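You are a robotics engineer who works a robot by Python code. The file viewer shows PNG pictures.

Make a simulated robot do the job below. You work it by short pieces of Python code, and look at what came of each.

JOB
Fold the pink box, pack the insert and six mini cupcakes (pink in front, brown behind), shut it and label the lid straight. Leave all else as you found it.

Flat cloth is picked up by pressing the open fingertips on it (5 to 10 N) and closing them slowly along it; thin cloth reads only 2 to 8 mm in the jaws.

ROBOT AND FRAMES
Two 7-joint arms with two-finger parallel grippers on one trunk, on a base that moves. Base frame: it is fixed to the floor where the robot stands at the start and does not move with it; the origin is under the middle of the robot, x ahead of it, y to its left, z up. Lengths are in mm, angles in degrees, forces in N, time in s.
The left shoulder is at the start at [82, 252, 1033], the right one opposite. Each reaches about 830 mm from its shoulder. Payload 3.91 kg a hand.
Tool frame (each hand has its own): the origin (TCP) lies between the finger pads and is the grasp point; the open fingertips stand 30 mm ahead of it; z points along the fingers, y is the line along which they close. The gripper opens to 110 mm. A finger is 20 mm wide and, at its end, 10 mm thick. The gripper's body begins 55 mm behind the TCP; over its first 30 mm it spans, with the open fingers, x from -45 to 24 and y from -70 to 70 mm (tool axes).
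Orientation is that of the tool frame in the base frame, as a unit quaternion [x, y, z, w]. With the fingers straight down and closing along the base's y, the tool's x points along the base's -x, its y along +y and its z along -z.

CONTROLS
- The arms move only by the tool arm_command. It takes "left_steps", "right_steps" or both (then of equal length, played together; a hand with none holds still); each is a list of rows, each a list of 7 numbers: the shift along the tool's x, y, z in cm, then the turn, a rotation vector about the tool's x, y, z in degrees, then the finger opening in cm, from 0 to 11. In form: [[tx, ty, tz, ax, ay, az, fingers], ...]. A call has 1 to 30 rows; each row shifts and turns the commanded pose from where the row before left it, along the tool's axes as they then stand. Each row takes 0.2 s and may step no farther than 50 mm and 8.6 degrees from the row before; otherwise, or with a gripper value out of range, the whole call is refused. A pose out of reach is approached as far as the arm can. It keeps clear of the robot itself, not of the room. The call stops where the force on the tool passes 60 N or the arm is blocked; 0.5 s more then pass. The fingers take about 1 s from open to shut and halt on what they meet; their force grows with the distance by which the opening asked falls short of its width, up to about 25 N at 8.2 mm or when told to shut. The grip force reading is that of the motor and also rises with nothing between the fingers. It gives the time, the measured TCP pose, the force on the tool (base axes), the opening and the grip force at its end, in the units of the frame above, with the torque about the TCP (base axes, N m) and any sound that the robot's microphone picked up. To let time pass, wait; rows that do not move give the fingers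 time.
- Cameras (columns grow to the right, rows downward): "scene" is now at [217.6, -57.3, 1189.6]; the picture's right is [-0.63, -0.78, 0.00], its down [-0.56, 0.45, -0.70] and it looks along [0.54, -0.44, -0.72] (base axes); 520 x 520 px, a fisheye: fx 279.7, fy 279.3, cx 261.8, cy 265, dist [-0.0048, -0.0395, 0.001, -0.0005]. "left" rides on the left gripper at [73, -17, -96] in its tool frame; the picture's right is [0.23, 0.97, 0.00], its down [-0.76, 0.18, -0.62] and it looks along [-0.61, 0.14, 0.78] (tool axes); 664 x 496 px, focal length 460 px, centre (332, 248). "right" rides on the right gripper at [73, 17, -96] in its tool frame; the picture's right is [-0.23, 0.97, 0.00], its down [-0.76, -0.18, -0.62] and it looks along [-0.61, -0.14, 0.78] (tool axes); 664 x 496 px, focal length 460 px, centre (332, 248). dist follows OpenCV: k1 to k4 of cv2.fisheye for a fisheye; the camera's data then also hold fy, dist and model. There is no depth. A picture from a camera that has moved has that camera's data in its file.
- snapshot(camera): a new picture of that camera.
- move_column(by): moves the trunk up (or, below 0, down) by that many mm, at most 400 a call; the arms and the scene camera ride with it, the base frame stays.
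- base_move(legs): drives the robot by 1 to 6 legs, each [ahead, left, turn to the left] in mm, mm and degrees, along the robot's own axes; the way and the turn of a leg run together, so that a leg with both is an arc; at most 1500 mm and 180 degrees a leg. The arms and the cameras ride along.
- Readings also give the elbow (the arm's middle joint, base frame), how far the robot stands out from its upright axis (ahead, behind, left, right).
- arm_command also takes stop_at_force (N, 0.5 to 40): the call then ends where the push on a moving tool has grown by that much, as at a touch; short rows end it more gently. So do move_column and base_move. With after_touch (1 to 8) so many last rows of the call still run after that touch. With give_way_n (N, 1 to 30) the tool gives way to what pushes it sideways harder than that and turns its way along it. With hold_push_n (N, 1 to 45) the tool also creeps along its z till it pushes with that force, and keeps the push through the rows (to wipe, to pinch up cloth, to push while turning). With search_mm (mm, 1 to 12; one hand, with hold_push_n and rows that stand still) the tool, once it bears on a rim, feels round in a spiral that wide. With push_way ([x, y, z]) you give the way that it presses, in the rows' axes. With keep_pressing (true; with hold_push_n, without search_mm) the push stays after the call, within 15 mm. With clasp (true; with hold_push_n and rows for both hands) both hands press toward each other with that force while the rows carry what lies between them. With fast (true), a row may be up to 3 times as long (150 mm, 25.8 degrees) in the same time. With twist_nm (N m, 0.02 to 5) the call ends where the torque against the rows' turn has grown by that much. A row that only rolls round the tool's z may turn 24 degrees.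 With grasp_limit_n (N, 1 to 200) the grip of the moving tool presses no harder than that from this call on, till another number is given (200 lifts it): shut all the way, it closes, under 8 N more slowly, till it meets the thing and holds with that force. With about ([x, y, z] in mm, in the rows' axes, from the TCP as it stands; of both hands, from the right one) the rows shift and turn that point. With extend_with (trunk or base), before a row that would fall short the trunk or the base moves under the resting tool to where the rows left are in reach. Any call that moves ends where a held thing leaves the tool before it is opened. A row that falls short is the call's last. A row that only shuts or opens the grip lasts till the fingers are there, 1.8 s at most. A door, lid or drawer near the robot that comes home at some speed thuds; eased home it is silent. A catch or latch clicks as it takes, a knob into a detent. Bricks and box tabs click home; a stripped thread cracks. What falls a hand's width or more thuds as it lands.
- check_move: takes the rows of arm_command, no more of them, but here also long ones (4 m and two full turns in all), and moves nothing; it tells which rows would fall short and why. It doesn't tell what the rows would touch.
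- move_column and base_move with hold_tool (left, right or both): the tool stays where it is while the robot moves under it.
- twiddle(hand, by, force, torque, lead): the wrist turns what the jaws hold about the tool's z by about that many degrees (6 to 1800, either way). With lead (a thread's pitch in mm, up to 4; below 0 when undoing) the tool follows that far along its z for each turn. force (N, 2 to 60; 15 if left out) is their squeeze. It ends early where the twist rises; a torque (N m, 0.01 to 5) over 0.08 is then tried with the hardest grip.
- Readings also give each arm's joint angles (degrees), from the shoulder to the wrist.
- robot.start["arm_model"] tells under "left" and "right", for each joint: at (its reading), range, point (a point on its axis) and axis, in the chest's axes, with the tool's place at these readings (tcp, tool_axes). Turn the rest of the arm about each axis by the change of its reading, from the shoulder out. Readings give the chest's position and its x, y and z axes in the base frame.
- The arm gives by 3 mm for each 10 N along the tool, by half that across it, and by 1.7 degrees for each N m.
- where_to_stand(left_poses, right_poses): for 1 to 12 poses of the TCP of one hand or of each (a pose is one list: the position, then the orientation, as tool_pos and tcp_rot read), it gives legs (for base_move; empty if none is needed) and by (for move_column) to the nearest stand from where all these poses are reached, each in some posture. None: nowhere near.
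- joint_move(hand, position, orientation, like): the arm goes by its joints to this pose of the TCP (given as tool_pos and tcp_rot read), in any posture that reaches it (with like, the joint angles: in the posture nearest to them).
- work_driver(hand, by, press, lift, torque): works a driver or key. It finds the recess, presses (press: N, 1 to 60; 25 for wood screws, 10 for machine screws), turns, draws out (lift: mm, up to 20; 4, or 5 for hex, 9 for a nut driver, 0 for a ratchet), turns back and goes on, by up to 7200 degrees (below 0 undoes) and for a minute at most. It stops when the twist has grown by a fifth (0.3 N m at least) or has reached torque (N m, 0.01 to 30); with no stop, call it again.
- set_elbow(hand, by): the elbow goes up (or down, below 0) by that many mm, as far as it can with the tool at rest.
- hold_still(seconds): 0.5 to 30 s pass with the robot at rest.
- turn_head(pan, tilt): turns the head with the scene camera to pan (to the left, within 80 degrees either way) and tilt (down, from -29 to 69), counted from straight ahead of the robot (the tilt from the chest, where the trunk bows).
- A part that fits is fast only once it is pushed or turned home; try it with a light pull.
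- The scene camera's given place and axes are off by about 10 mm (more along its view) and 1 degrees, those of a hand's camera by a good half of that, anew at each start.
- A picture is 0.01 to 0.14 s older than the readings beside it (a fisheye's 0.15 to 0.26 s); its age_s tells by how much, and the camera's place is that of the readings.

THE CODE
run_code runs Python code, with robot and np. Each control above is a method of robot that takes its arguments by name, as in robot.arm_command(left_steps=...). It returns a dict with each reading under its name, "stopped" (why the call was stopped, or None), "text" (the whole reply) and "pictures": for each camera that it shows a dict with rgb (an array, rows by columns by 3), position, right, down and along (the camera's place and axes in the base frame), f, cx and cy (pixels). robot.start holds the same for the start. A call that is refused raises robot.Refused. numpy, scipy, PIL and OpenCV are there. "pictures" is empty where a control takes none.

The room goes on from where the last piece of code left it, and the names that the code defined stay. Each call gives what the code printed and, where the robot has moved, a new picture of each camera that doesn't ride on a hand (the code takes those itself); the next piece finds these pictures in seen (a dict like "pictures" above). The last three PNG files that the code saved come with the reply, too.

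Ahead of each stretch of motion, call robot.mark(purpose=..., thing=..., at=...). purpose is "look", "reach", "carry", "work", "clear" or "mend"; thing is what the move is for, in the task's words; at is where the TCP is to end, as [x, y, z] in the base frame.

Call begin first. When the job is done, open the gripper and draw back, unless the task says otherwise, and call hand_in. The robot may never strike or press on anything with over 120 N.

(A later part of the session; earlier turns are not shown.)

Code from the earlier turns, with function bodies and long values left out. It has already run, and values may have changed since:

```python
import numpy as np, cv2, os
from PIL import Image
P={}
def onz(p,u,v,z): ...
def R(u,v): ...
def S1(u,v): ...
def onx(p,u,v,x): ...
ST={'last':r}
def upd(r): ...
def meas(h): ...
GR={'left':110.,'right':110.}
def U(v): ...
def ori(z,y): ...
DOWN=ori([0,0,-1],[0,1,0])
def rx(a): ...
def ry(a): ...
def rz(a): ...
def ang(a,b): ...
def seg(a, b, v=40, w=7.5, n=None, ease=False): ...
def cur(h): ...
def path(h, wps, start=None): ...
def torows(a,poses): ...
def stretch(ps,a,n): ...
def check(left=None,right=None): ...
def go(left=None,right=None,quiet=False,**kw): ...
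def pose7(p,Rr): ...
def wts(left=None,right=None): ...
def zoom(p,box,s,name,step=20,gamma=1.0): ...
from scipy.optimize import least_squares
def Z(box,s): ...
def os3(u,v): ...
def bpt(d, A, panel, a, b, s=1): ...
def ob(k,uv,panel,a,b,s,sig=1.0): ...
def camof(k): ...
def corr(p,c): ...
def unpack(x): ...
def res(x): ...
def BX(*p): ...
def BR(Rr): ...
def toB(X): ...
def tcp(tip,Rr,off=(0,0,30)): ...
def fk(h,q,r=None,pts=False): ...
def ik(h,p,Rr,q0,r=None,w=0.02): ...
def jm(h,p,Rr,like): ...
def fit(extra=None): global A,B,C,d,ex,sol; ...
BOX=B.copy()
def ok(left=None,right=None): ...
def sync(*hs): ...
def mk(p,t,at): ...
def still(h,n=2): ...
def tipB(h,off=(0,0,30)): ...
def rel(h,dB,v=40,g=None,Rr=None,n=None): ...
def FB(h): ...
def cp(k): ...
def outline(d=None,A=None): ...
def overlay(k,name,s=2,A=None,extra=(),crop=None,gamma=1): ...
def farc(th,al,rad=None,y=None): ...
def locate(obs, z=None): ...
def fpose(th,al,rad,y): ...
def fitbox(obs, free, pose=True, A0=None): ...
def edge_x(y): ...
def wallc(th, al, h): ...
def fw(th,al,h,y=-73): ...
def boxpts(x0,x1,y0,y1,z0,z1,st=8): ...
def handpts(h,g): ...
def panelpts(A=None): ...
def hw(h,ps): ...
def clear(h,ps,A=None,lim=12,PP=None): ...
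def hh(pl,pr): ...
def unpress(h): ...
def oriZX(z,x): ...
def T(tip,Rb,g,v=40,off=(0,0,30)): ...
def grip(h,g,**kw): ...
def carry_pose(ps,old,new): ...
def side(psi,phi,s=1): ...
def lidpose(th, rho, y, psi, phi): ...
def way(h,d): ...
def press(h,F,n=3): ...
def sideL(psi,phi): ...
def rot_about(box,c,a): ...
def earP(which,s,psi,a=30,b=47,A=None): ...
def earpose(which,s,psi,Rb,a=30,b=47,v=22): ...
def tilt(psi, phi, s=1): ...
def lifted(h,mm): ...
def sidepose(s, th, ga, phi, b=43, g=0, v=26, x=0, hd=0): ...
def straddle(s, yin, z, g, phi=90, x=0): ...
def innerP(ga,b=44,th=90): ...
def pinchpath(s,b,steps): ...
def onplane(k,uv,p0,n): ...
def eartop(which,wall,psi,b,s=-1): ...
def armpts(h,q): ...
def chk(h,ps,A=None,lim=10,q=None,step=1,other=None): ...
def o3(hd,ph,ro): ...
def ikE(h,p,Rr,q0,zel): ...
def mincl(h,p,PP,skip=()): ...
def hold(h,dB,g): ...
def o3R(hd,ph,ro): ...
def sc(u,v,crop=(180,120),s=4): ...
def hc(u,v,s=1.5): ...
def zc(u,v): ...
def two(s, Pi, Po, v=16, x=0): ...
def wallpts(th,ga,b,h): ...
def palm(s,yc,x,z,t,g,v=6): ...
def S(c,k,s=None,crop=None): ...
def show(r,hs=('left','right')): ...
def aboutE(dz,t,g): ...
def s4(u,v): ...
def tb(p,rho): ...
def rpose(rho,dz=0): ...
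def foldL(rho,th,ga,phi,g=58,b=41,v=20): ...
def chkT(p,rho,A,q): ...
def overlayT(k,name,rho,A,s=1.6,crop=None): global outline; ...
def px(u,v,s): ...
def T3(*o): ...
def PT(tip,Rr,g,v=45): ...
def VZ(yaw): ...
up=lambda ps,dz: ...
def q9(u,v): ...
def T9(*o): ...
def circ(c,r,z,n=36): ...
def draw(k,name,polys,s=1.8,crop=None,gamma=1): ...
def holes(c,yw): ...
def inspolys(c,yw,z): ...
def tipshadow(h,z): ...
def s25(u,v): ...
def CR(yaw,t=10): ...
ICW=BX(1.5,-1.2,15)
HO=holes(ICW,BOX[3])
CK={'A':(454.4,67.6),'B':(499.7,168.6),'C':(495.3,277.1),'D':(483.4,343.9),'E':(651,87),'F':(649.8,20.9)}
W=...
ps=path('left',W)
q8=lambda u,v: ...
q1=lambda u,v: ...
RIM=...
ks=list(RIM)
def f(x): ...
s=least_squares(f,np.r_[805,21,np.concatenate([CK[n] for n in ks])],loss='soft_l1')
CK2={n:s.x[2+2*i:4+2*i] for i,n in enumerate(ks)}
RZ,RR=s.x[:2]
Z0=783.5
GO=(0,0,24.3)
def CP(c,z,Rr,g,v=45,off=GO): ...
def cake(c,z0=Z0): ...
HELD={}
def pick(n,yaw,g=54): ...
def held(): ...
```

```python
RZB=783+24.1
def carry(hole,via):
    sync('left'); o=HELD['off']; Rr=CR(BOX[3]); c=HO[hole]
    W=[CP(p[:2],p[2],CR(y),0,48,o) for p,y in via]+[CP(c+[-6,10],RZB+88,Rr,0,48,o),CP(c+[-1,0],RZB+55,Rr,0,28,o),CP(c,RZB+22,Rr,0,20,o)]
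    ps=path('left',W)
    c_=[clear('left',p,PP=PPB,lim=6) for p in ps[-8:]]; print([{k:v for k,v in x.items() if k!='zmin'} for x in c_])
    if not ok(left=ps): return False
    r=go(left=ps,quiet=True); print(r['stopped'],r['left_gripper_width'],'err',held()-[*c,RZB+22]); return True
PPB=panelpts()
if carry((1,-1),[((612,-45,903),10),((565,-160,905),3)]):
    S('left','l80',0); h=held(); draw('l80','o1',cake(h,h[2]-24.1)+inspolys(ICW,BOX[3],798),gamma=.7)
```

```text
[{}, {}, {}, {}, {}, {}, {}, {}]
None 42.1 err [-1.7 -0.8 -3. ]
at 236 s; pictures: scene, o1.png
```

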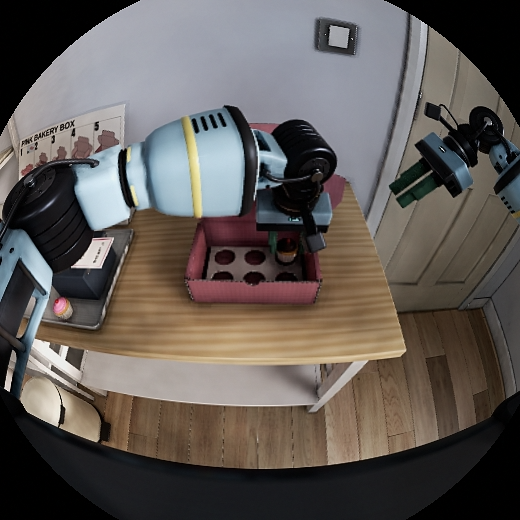

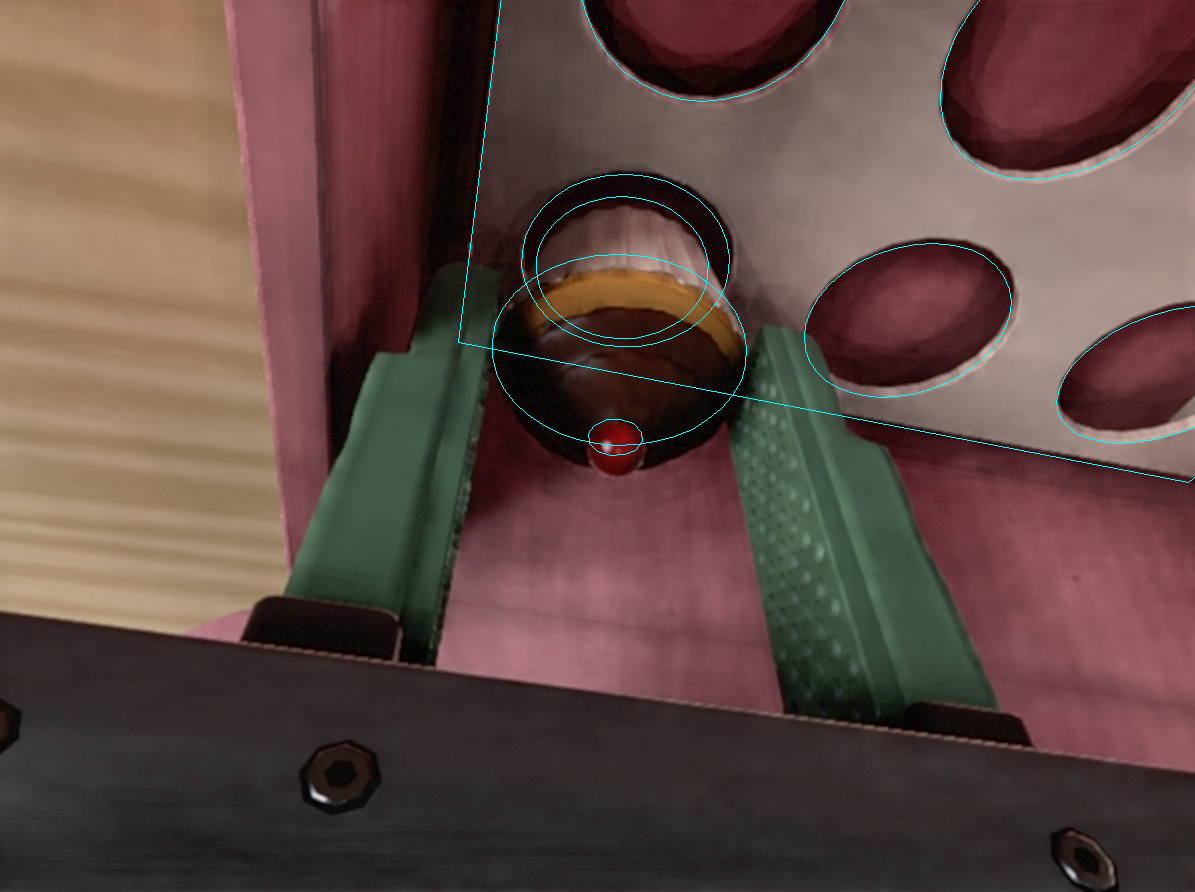

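```python
def S(c,k,s=None,crop=None):
    r=robot.snapshot(camera=c); p=r['pictures'][c]; P[k]=p
    if 'left_tool_pos' in r: ST['last']={**ST['last'],**{a:b for a,b in r.items() if a not in('text','pictures','stopped')}}
    for l in r['text'].split('\n'):
        if any(w in l.lower() for w in ('click','sound','hear','thud')): print('SNAP>',l)
    im=Image.fromarray(p['rgb'])
    if s is None: s=2.5 if c=='scene' else 1.5
    if crop: im=im.crop(crop)
    if s>0: im.resize((int(im.width*s),int(im.height*s)),Image.LANCZOS).save(k+'.png')
    return p
print(meas('left')[0]); S('left','l81',0); print(meas('left')[0],P['l80']['position'],P['l81']['position'])
h=held(); print(h-[*HO[(1,-1)],RZB]); draw('l81','o1',cake(h,h[2]-24.1)+inspolys(ICW,BOX[3],798),gamma=.7)
```

```text
[ 568.4 -375.6  850.5]
[ 568.4 -375.6  850.5] [ 478.9 -387.7  932.9] [ 478.9 -387.7  932.9]
[-1.7 -0.8 19. ]
at 236 s; pictures: o1.png
```

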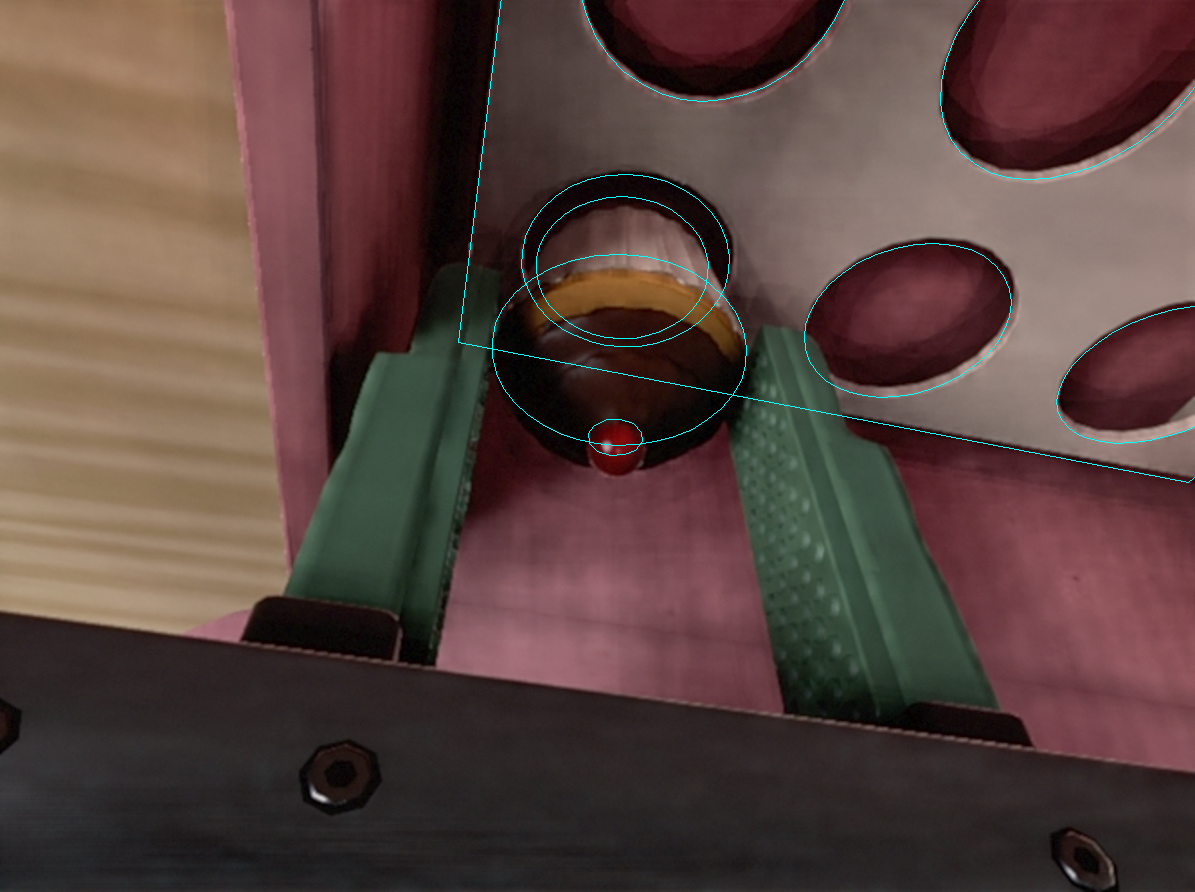

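```python
def camR(k): p=cp(k); return np.array([p['right'],p['down'],p['along']]),np.array(p['position'])
# rim centre in the hand camera's frame, from the picture where the model matched
M,o=camR('l79'); REF=M@(np.array([643.0,20.5,918.8])+meas('left')[1].inv().apply([0,0,0])+ (rz(15)*ry(-9.5)*DOWN).apply(HELD['off'])-o)
def heldcam(k): M,o=camR(k); return o+M.T@REF
h=heldcam('l81'); print(h-[*HO[(1,-1)],RZB]); draw('l81','o1',cake(h,h[2]-24.1)+inspolys(ICW,BOX[3],798),4,(230,60,470,290),.7)
def setdown(hole,k,corr=(0,0,0)):
    d=np.array([*HO[hole],RZB+0.6])-heldcam(k)-corr; sync('left'); a=cur('left'); print('d',d)
    ps=[(a[0]+[d[0],d[1],-2],a[1],0)]; ps+=seg(ps[-1],(a[0]+d,a[1],0),v=5)
    r=go(left=ps,quiet=True); print(r['stopped'],r['left_wrist_force'],r['left_gripper_width'],held()-[*HO[hole],RZB]); return r
r=setdown((1,-1),'l81'); S('left','l82',0); h=heldcam('l82'); print(h-[*HO[(1,-1)],RZB]); draw('l82','o2',cake(h,h[2]-24.1)+inspolys(ICW,BOX[3],798),gamma=.7)
```

```text
[-1.4 -1.2 21.4]
d [  1.4   1.2 -20.8]
None [-1.0, -0.9, 1.6] 42.2 [ 1.3  1.8 -0.7]
[ 1.5 -0.6  1.3]
at 237 s; pictures: scene, o1.png, o2.png
```

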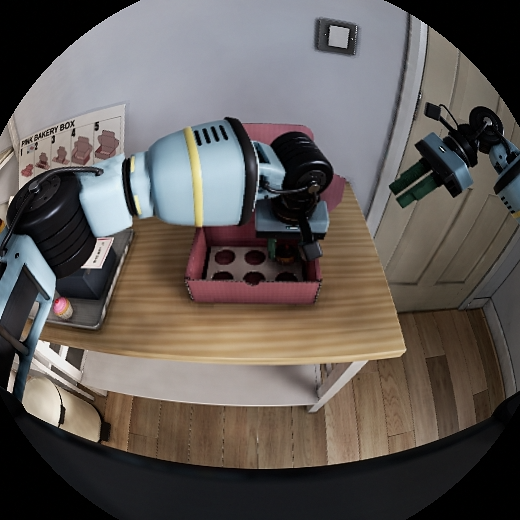

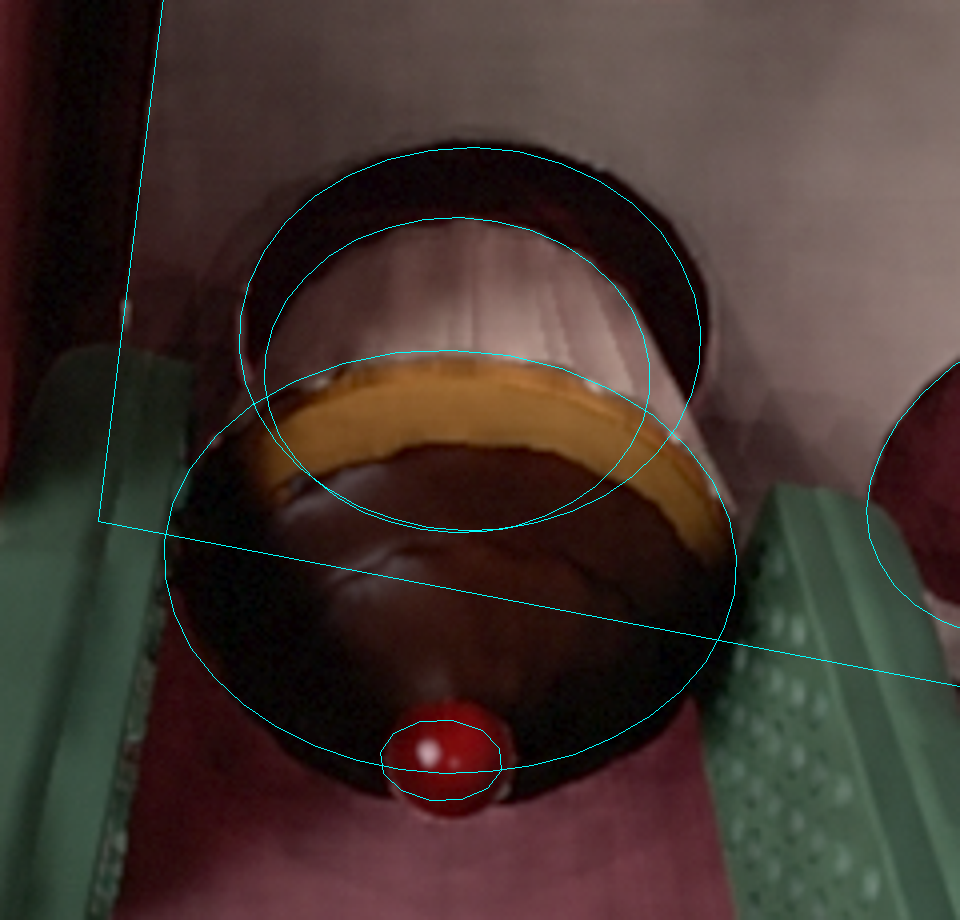

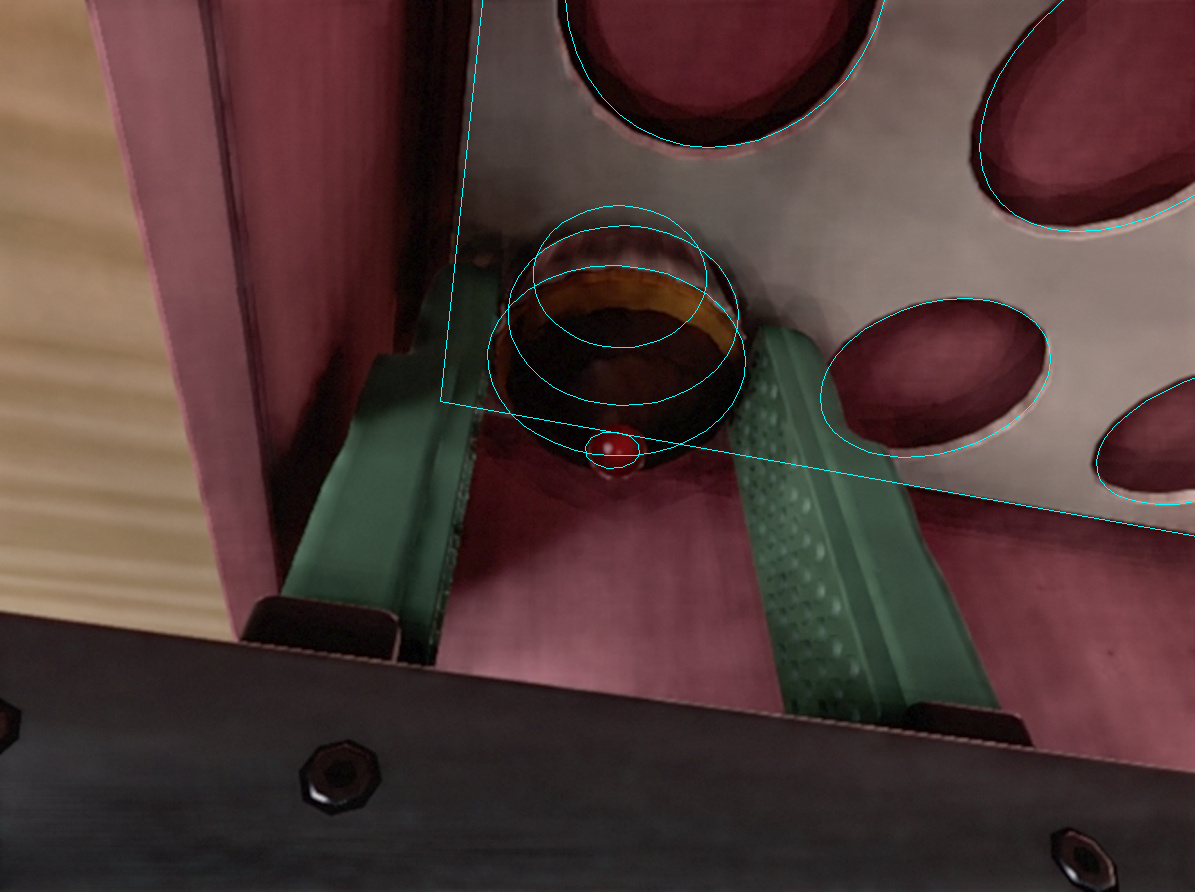

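```python
def release_to(n,yaw,via,what):
    sync('left'); a=cur('left'); h=a[0]+a[1].apply(GO); Rr=CR(BOX[3])
    ps=[(a[0],a[1],48)]; r=go(left=ps,quiet=True)
    W=[CP(h[:2],h[2]+25,Rr,48,14),CP(h[:2]+[-2,0],h[2]+62,Rr,48,25),CP(h[:2]+[-12,30],h[2]+92,Rr,52,40)]
    W+=[CP(p[:2],p[2],CR(y),54,48) for p,y in via]
    c=np.array(CK2[n]); W+=[CP(c,RZ+42,CR(yaw),54,30)]
    ps=path('left',W)
    if not ok(left=ps): return False
    mk('reach',what,CP(c,RZ,CR(yaw),54)[0])
    r=go(left=ps,quiet=True); print(r['stopped'],r['left_elbow'],r['left_joint angles']); return r['stopped'] is None
mk('clear','brown cupcake',CP(HO[(1,-1)],RZB+62,CR(BOX[3]),48)[0])
if release_to('C',65,[((530,-150,908),15),((505,110,905),48),((497,255,878),63)],'brown cupcake'):
    S('left','l83',0); draw('l83','o1',cake(CK2['C'])+cake(CK2['D'])+tipshadow('left',RZ)); S('scene','s83',7,(170,190,340,320))
```

```text
None [172.2, 272.3, 1038.1] [129.0, 82.8, -91.1, 91.7, -99.2, 91.8, -104.1]
at 243 s; pictures: scene, o1.png, s83.png
```

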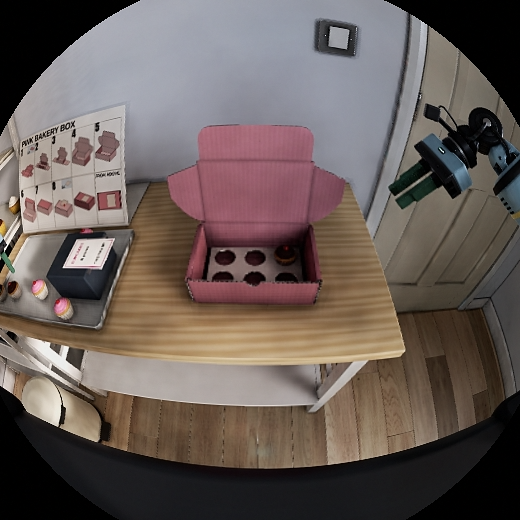

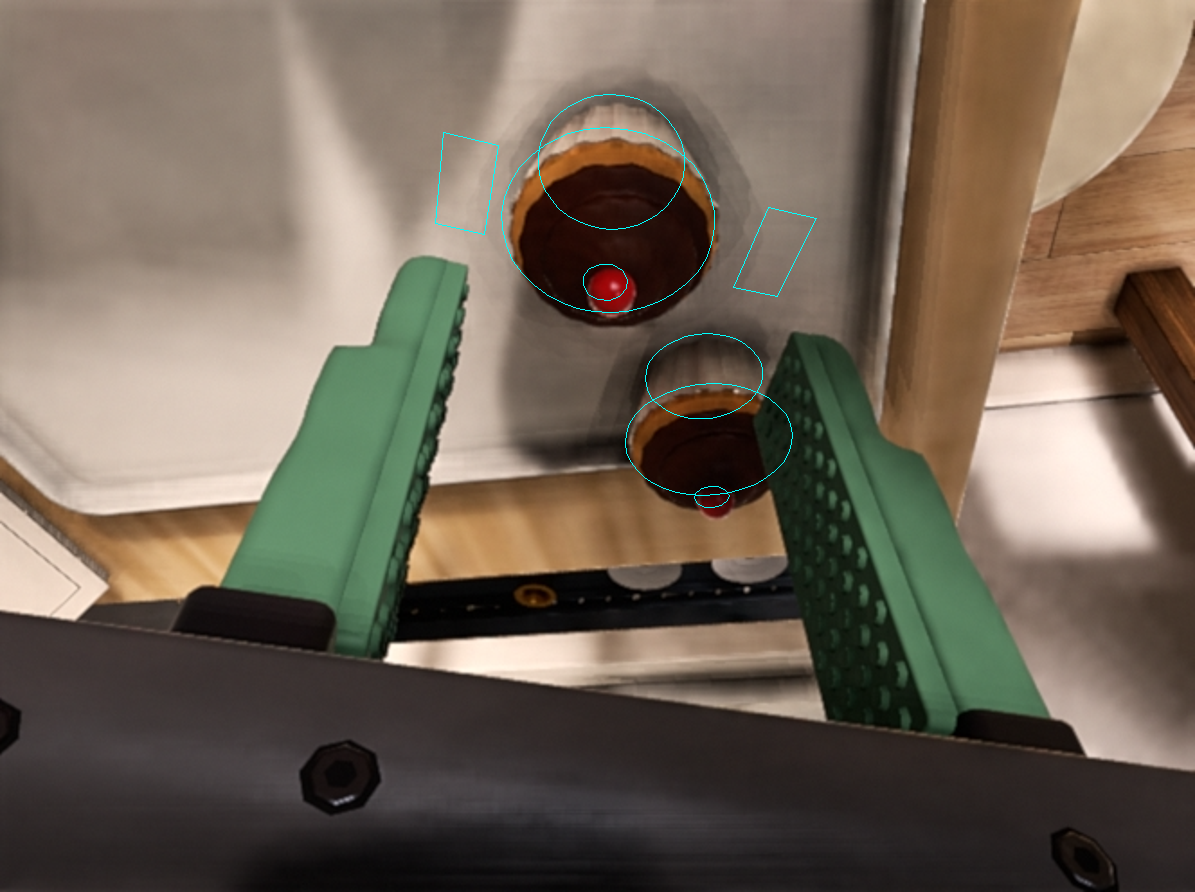

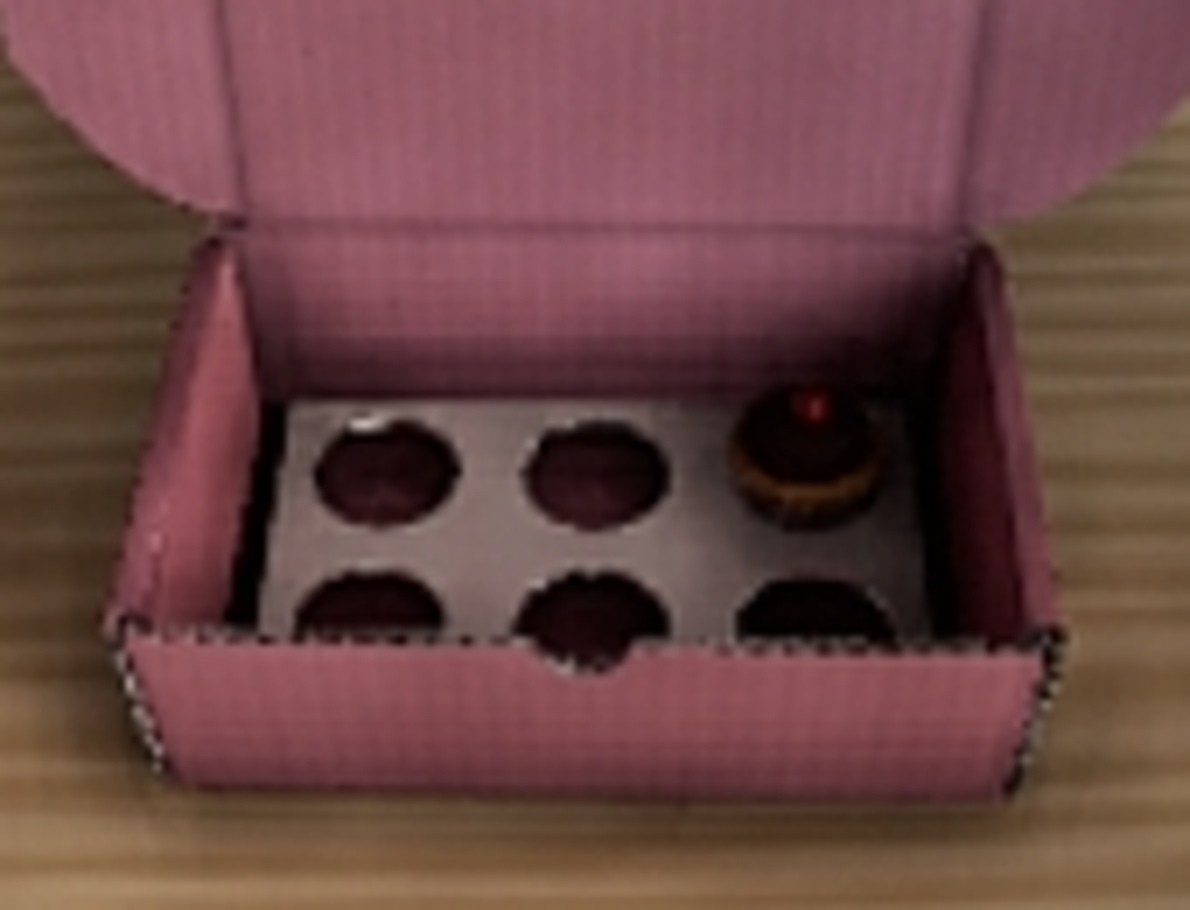

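```python
CK2['C']=np.array([495.3,278.2]); CK2['D']=np.array([483.5,345.0])
def pickcarry(n,yaw,hole,via,what,k):
    if not pick(n,yaw): print('pick failed'); return False
    mk('carry',what,CP(HO[hole],RZB,CR(BOX[3]),0)[0]); c=np.array(CK2[n])
    if not carry(hole,[((c[0],c[1],RZ+18),yaw),((c[0],c[1],RZ+50),yaw)]+via): return False
    S('left',k,0); h=heldcam(k); print('cam',h-[*HO[hole],RZB]); draw(k,'o1',cake(h,h[2]-24.1)+inspolys(ICW,BOX[3],798),2.6,(130,0,600,330),.7); return True
pickcarry('C',65,(1,0),[((500,225,898),58),((525,40,906),30),((555,-160,905),6)],'brown cupcake','l84')
```

```text
err [ 0.3  1.5 -0.4] [0.3, -0.4, -0.1]
off [ 1.5 -0.3 23.9] w 41.4 4.0 None
[{}, {}, {}, {}, {}, {}, {}, {}]
None 41.4 err [ 2.9 -0.5 -1.5]
cam [ 3.7 -1.4 21.5]
at 250 s; pictures: scene, o1.png
```

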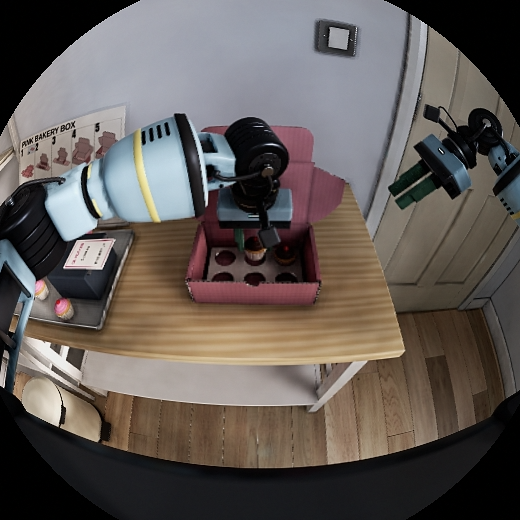

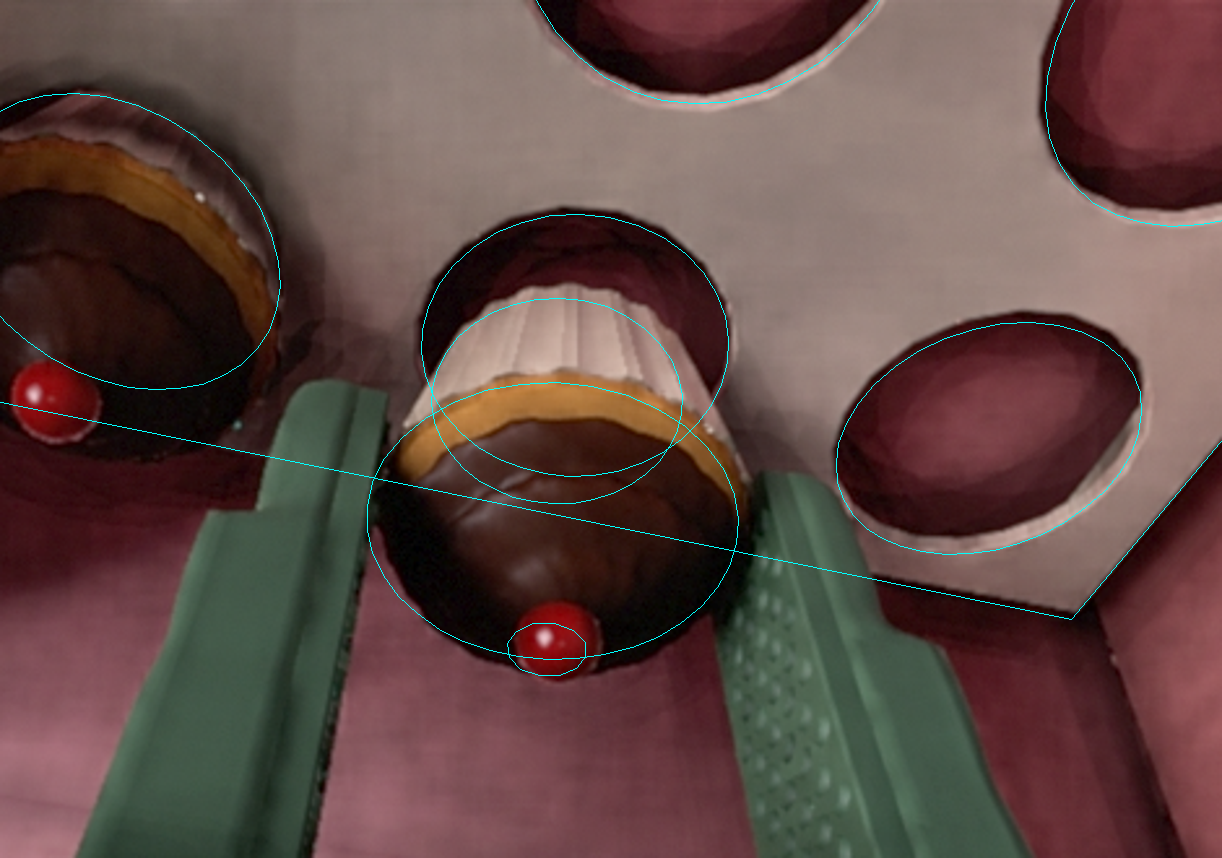

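```python
r=setdown((1,0),'l84',(-1.5,0.6,0)); S('left','l85',0); h=heldcam('l85'); print(h-[*HO[(1,0)],RZB]); draw('l85','o2',cake(h,h[2]-24.1)+inspolys(ICW,BOX[3],798),2.6,(130,0,600,330),.7)
if np.linalg.norm(r['left_wrist_force'])<4 and h[2]-RZB<3.5:
    mk('clear','brown cupcake',CP(HO[(1,0)],RZB+62,CR(BOX[3]),48)[0])
    if release_to('D',70,[((530,-130,908),15),((500,130,905),50),((487,318,880),68)],'brown cupcake'):
        S('left','l86',0); draw('l86','o1',cake(CK2['D'])+tipshadow('left',RZ)); S('scene','s86',7,(170,190,340,320))
```

```text
d [ -2.2   0.8 -20.9]
None [0.1, -0.8, -1.1] 41.4 [-1.7  0.3 -0.1]
[ 1.7 -1.2  0.6]
None [168.1, 274.7, 1034.4] [123.1, 83.6, -85.1, 79.2, -99.7, 89.9, -112.4]
at 257 s; pictures: scene, o2.png, o1.png, s86.png
```

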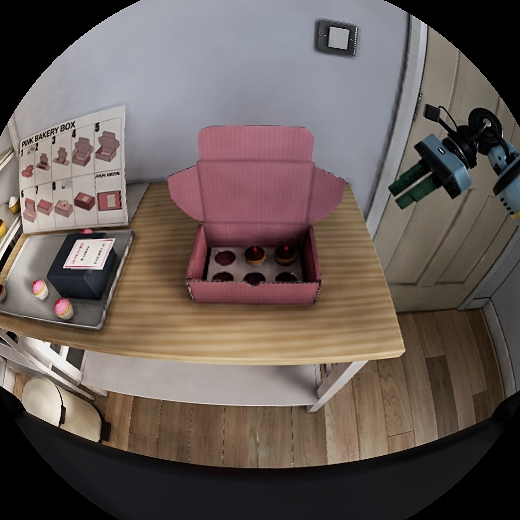

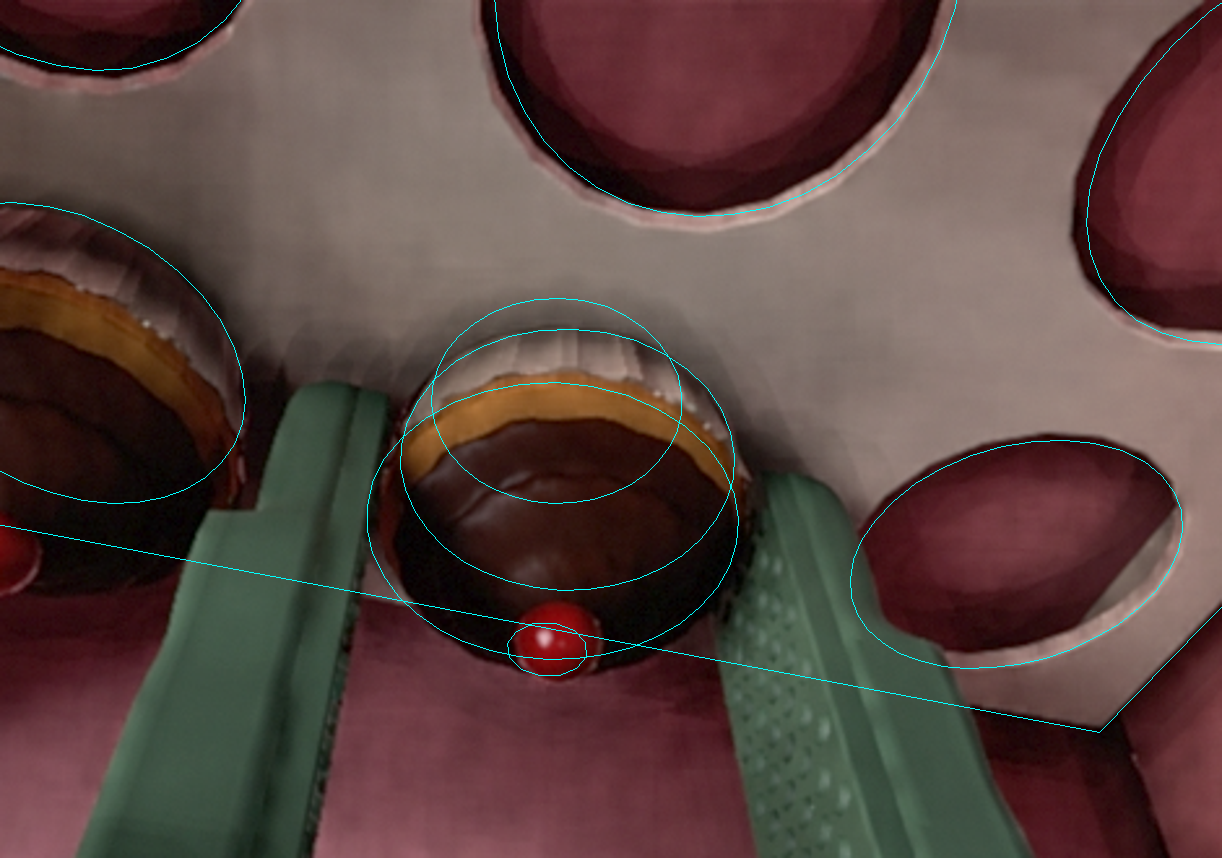

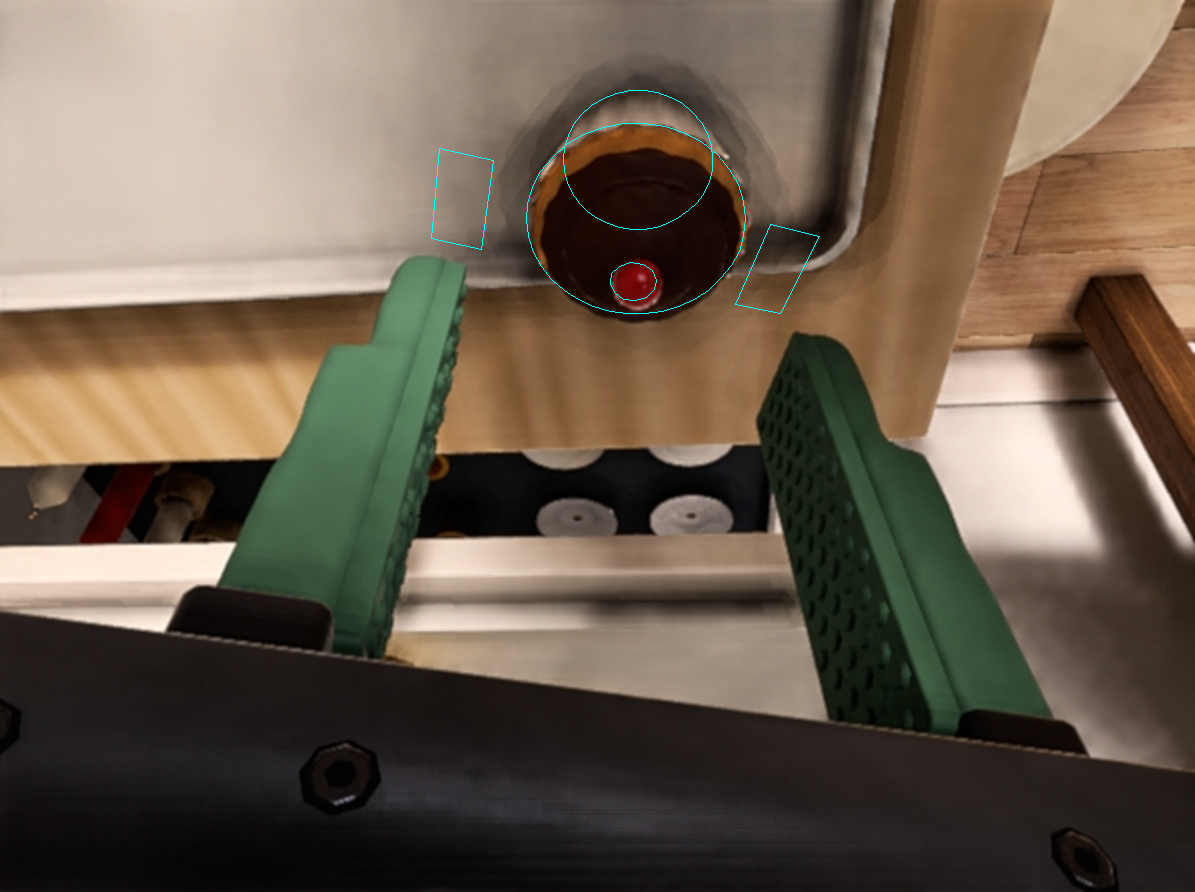

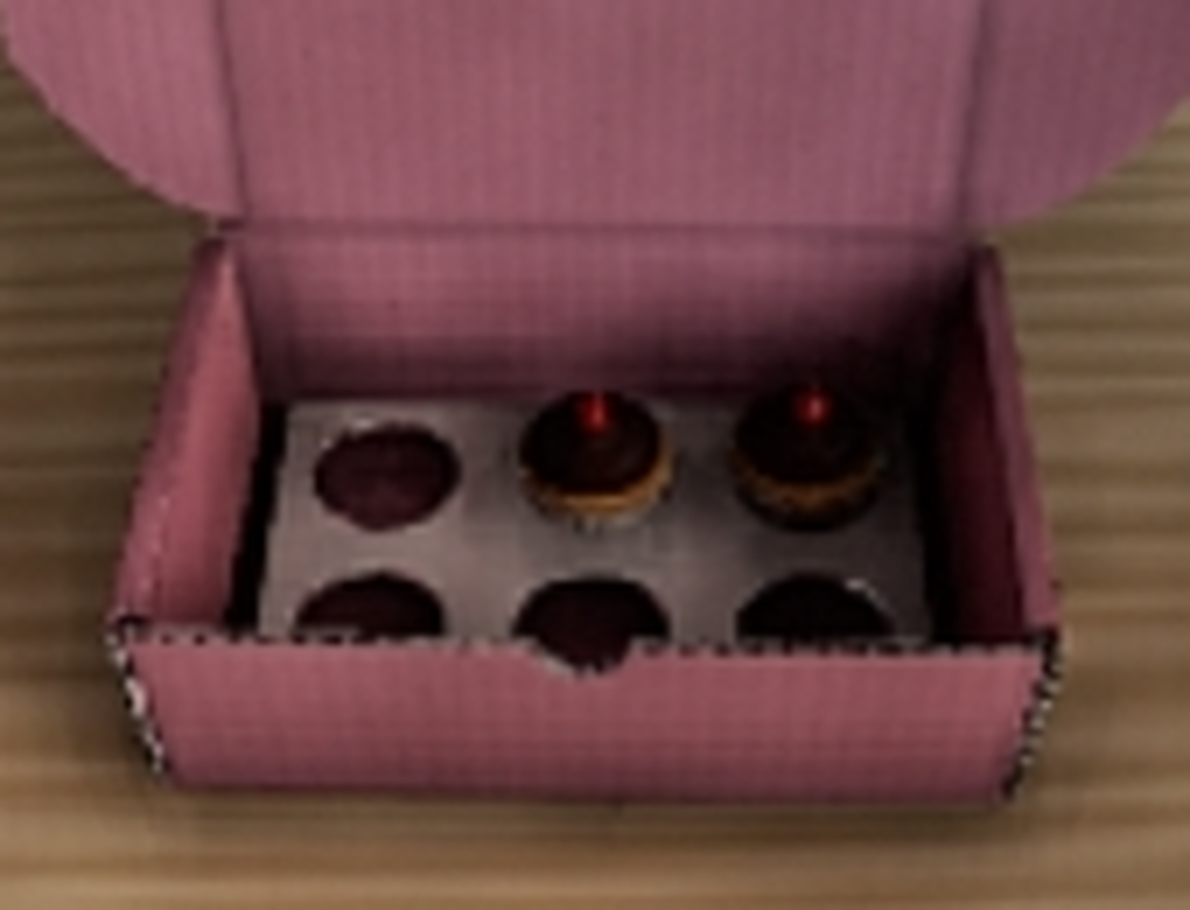

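```python
pickcarry('D',70,(1,1),[((490,290,898),63),((520,70,906),32),((555,-140,905),6)],'brown cupcake','l87')
```

```text
err [1.  0.3 1. ] [0.2, 0.2, 0.3]
off [ 0.7  0.8 25.2] w 41.2 6.5 None
[{}, {}, {}, {}, {}, {}, {}, {}]
stopped in row 9 (left hand): the held thing left the tool; the commanded pose is now the measured one 21.6 err [-71.5 417.6  71.7]
cam [-70.1 417.6  94.8]
at 261 s; pictures: scene, o1.png
```

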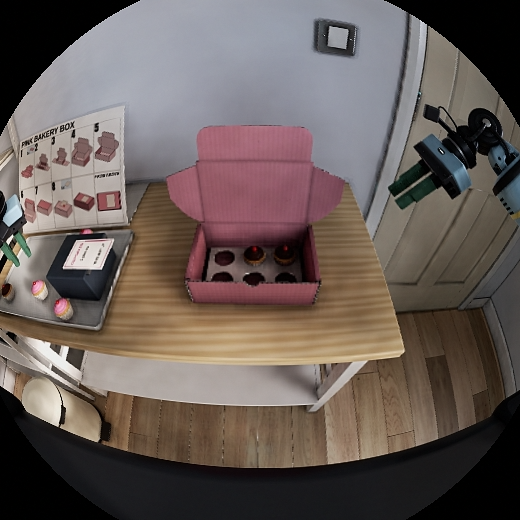

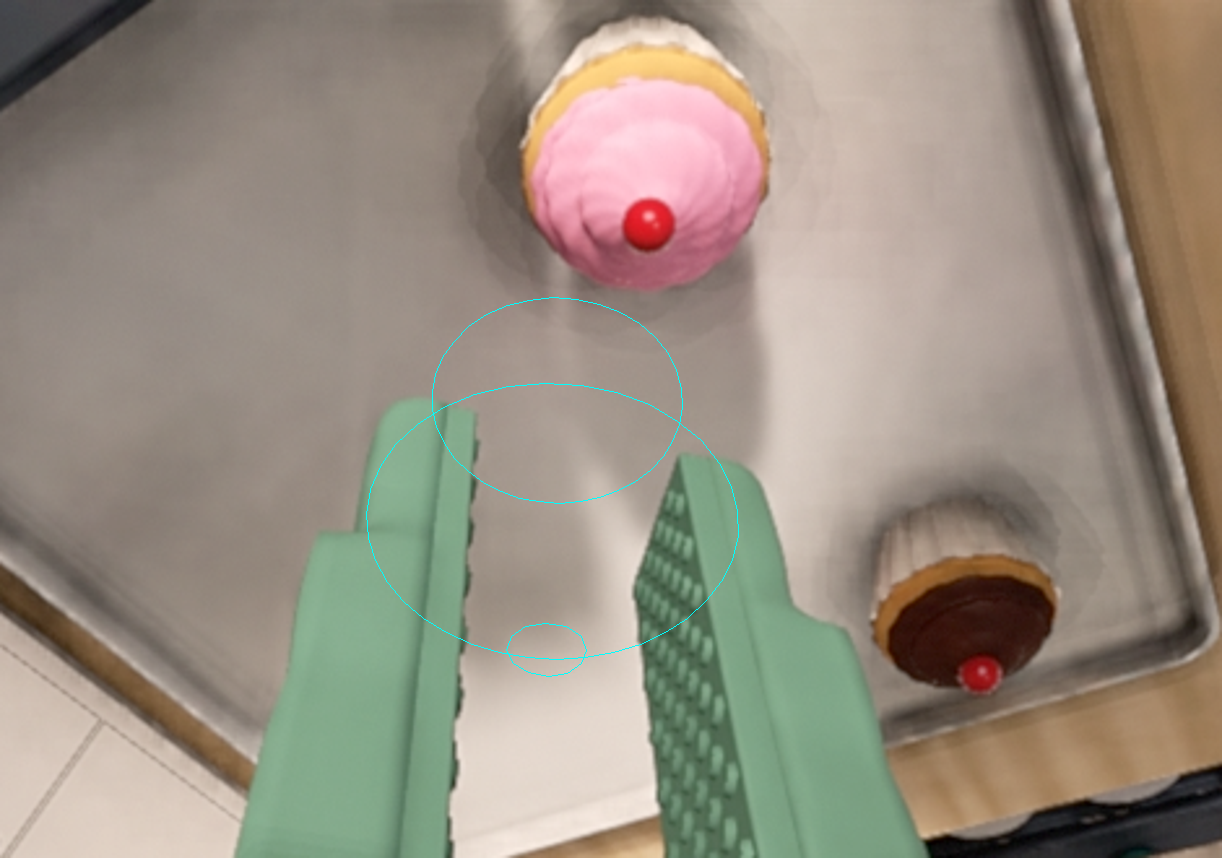

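```python
print(r is None, ST['last']['text'])
S('left','l88',1.8); S('scene','s88',8,(0,240,110,340))
ch=px(979/2.6+130,674/2.6,1); print(onz(cp('l88'),*ch,825),onz(cp('l88'),648/2.6+130,224/2.6,825))
```

```text
False time: 261.1
left_tool_pos: [505.6, 155.7, 925.7]
left_tcp_rot: [-0.377, 0.922, 0.034, 0.08]
left_wrist_force: [-0.3, 0.0, 0.0]
left_ft_torque: [0.01, -0.01, -0.01]
left_gripper_width: 21.6
left_gripper_force: 0.0
left_joint angles: [125.4, 75.4, -78.2, 103.3, -96.5, 100.3, -106.7]
left_elbow: [210.9, 255.8, 1043.7]
right_tool_pos: [566.9, -568.4, 975.3]
right_tcp_rot: [0.678, 0.651, 0.247, -0.237]
right_wrist_force: [-0.1, 0.6, -0.5]
right_ft_torque: [0.0, 0.01, -0.01]
right_gripper_width: 26.1
right_gripper_force: 0.0
right_joint angles: [118.5, 49.3, -65.9, 81.0, -62.8, 87.2, -55.3]
right_elbow: [291.6, -802.1, 1025.4]
left joints allow a turn about the tool's z of: [60.0, -280.0]
trunk travel left (down, up): [-295.0, 219.0]
robot x, y, heading: [-3.7, -299.7, -2.4]
stands out: [642.0, 317.0, 635.0, 560.0]
chest position: [56.5, -301.4, 1044.7]
chest axes: [[0.8298, -0.0366, -0.5568], [0.0432, 0.9991, -0.0014], [0.5564, -0.0229, 0.8306]]
head pan, tilt: [0.0, 50.0]
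stops so far: 1, the hardest at 61 N
stopped in row 9 (left hand): the held thing left the tool; the commanded pose is now the measured one
[489.1 303.6 825. ] [500.7 169.2 825. ]
at 262 s; pictures: l88.png, s88.png
```

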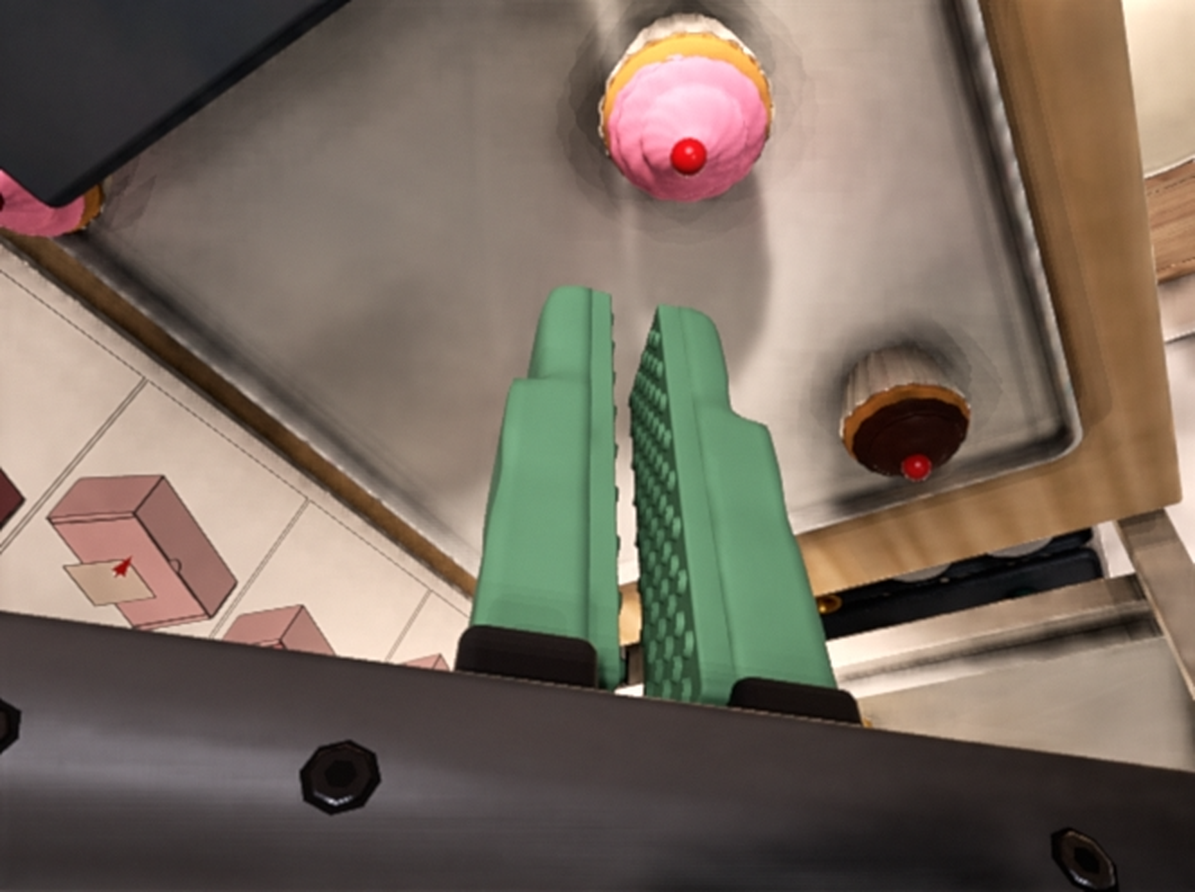

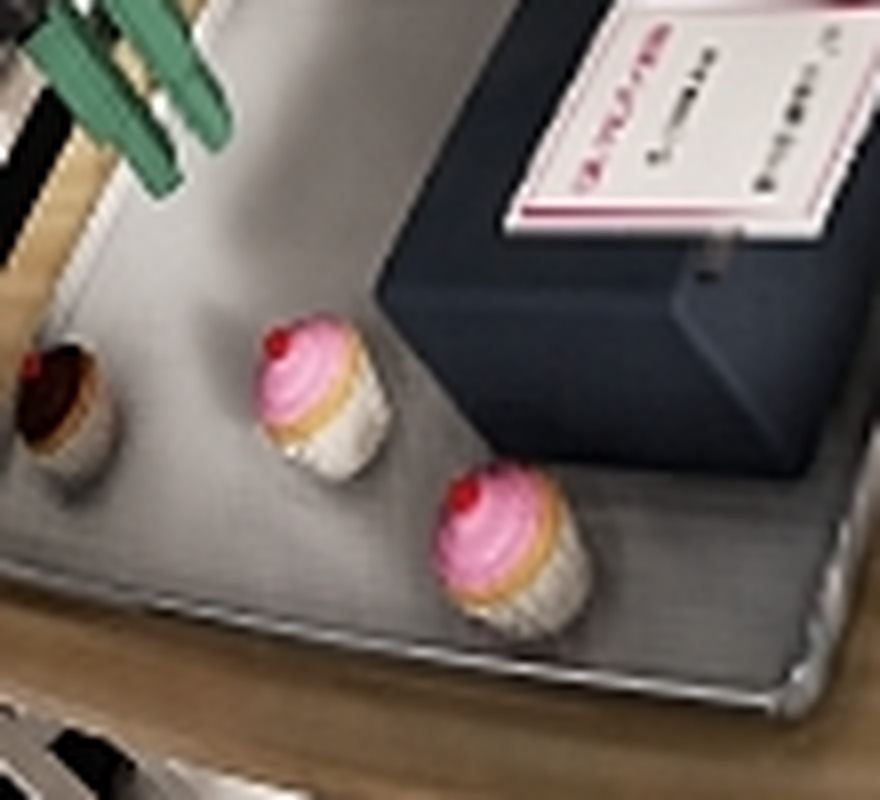

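```python
def fitrim(k,pts,q_=q8,c0=None):
    X=np.array([onz(cp(k),*q_(*u),RZ)[:2] for u in pts]); c0=X.mean(0) if c0 is None else c0
    s=least_squares(lambda c:np.linalg.norm(X-c,axis=1)-RR,c0); print('rim',s.x,np.round(s.fun,1)); return s.x
CK2['D']=(fitrim('l88',[(840,432),(850,402),(885,385),(925,384),(960,400),(971,420)],c0=[489,303])+[489.1,303.6])/2
CK2['B']=fitrim('l88',[(600,118),(612,70),(650,38),(690,31),(740,48),(770,95),(773,115)],c0=[500,169])
GO=(0,0,22.3); sync('left'); GR['left']=ST['last']['left_gripper_width']; c=CK2['D']
ps=path('left',[CP(c+[1,-25],880,CR(63),54,40),CP(c,RZ+44,CR(66),54,28)])
if ok(left=ps):
    mk('mend','brown cupcake',CP(c,RZ,CR(66),54)[0])
    r=go(left=ps,quiet=True); S('left','l89',0); draw('l89','o1',cake(CK2['D'])+tipshadow('left',RZ),3,(170,0,520,260))
```

```text
rim [489.  303.1] [-1.1  1.4  0.6 -1.  -0.8  1.1]
rim [500.2 169.9] [-0.5  0.3  0.3 -0.1 -0.3 -0.2  0.2]
at 264 s; pictures: scene, o1.png
```

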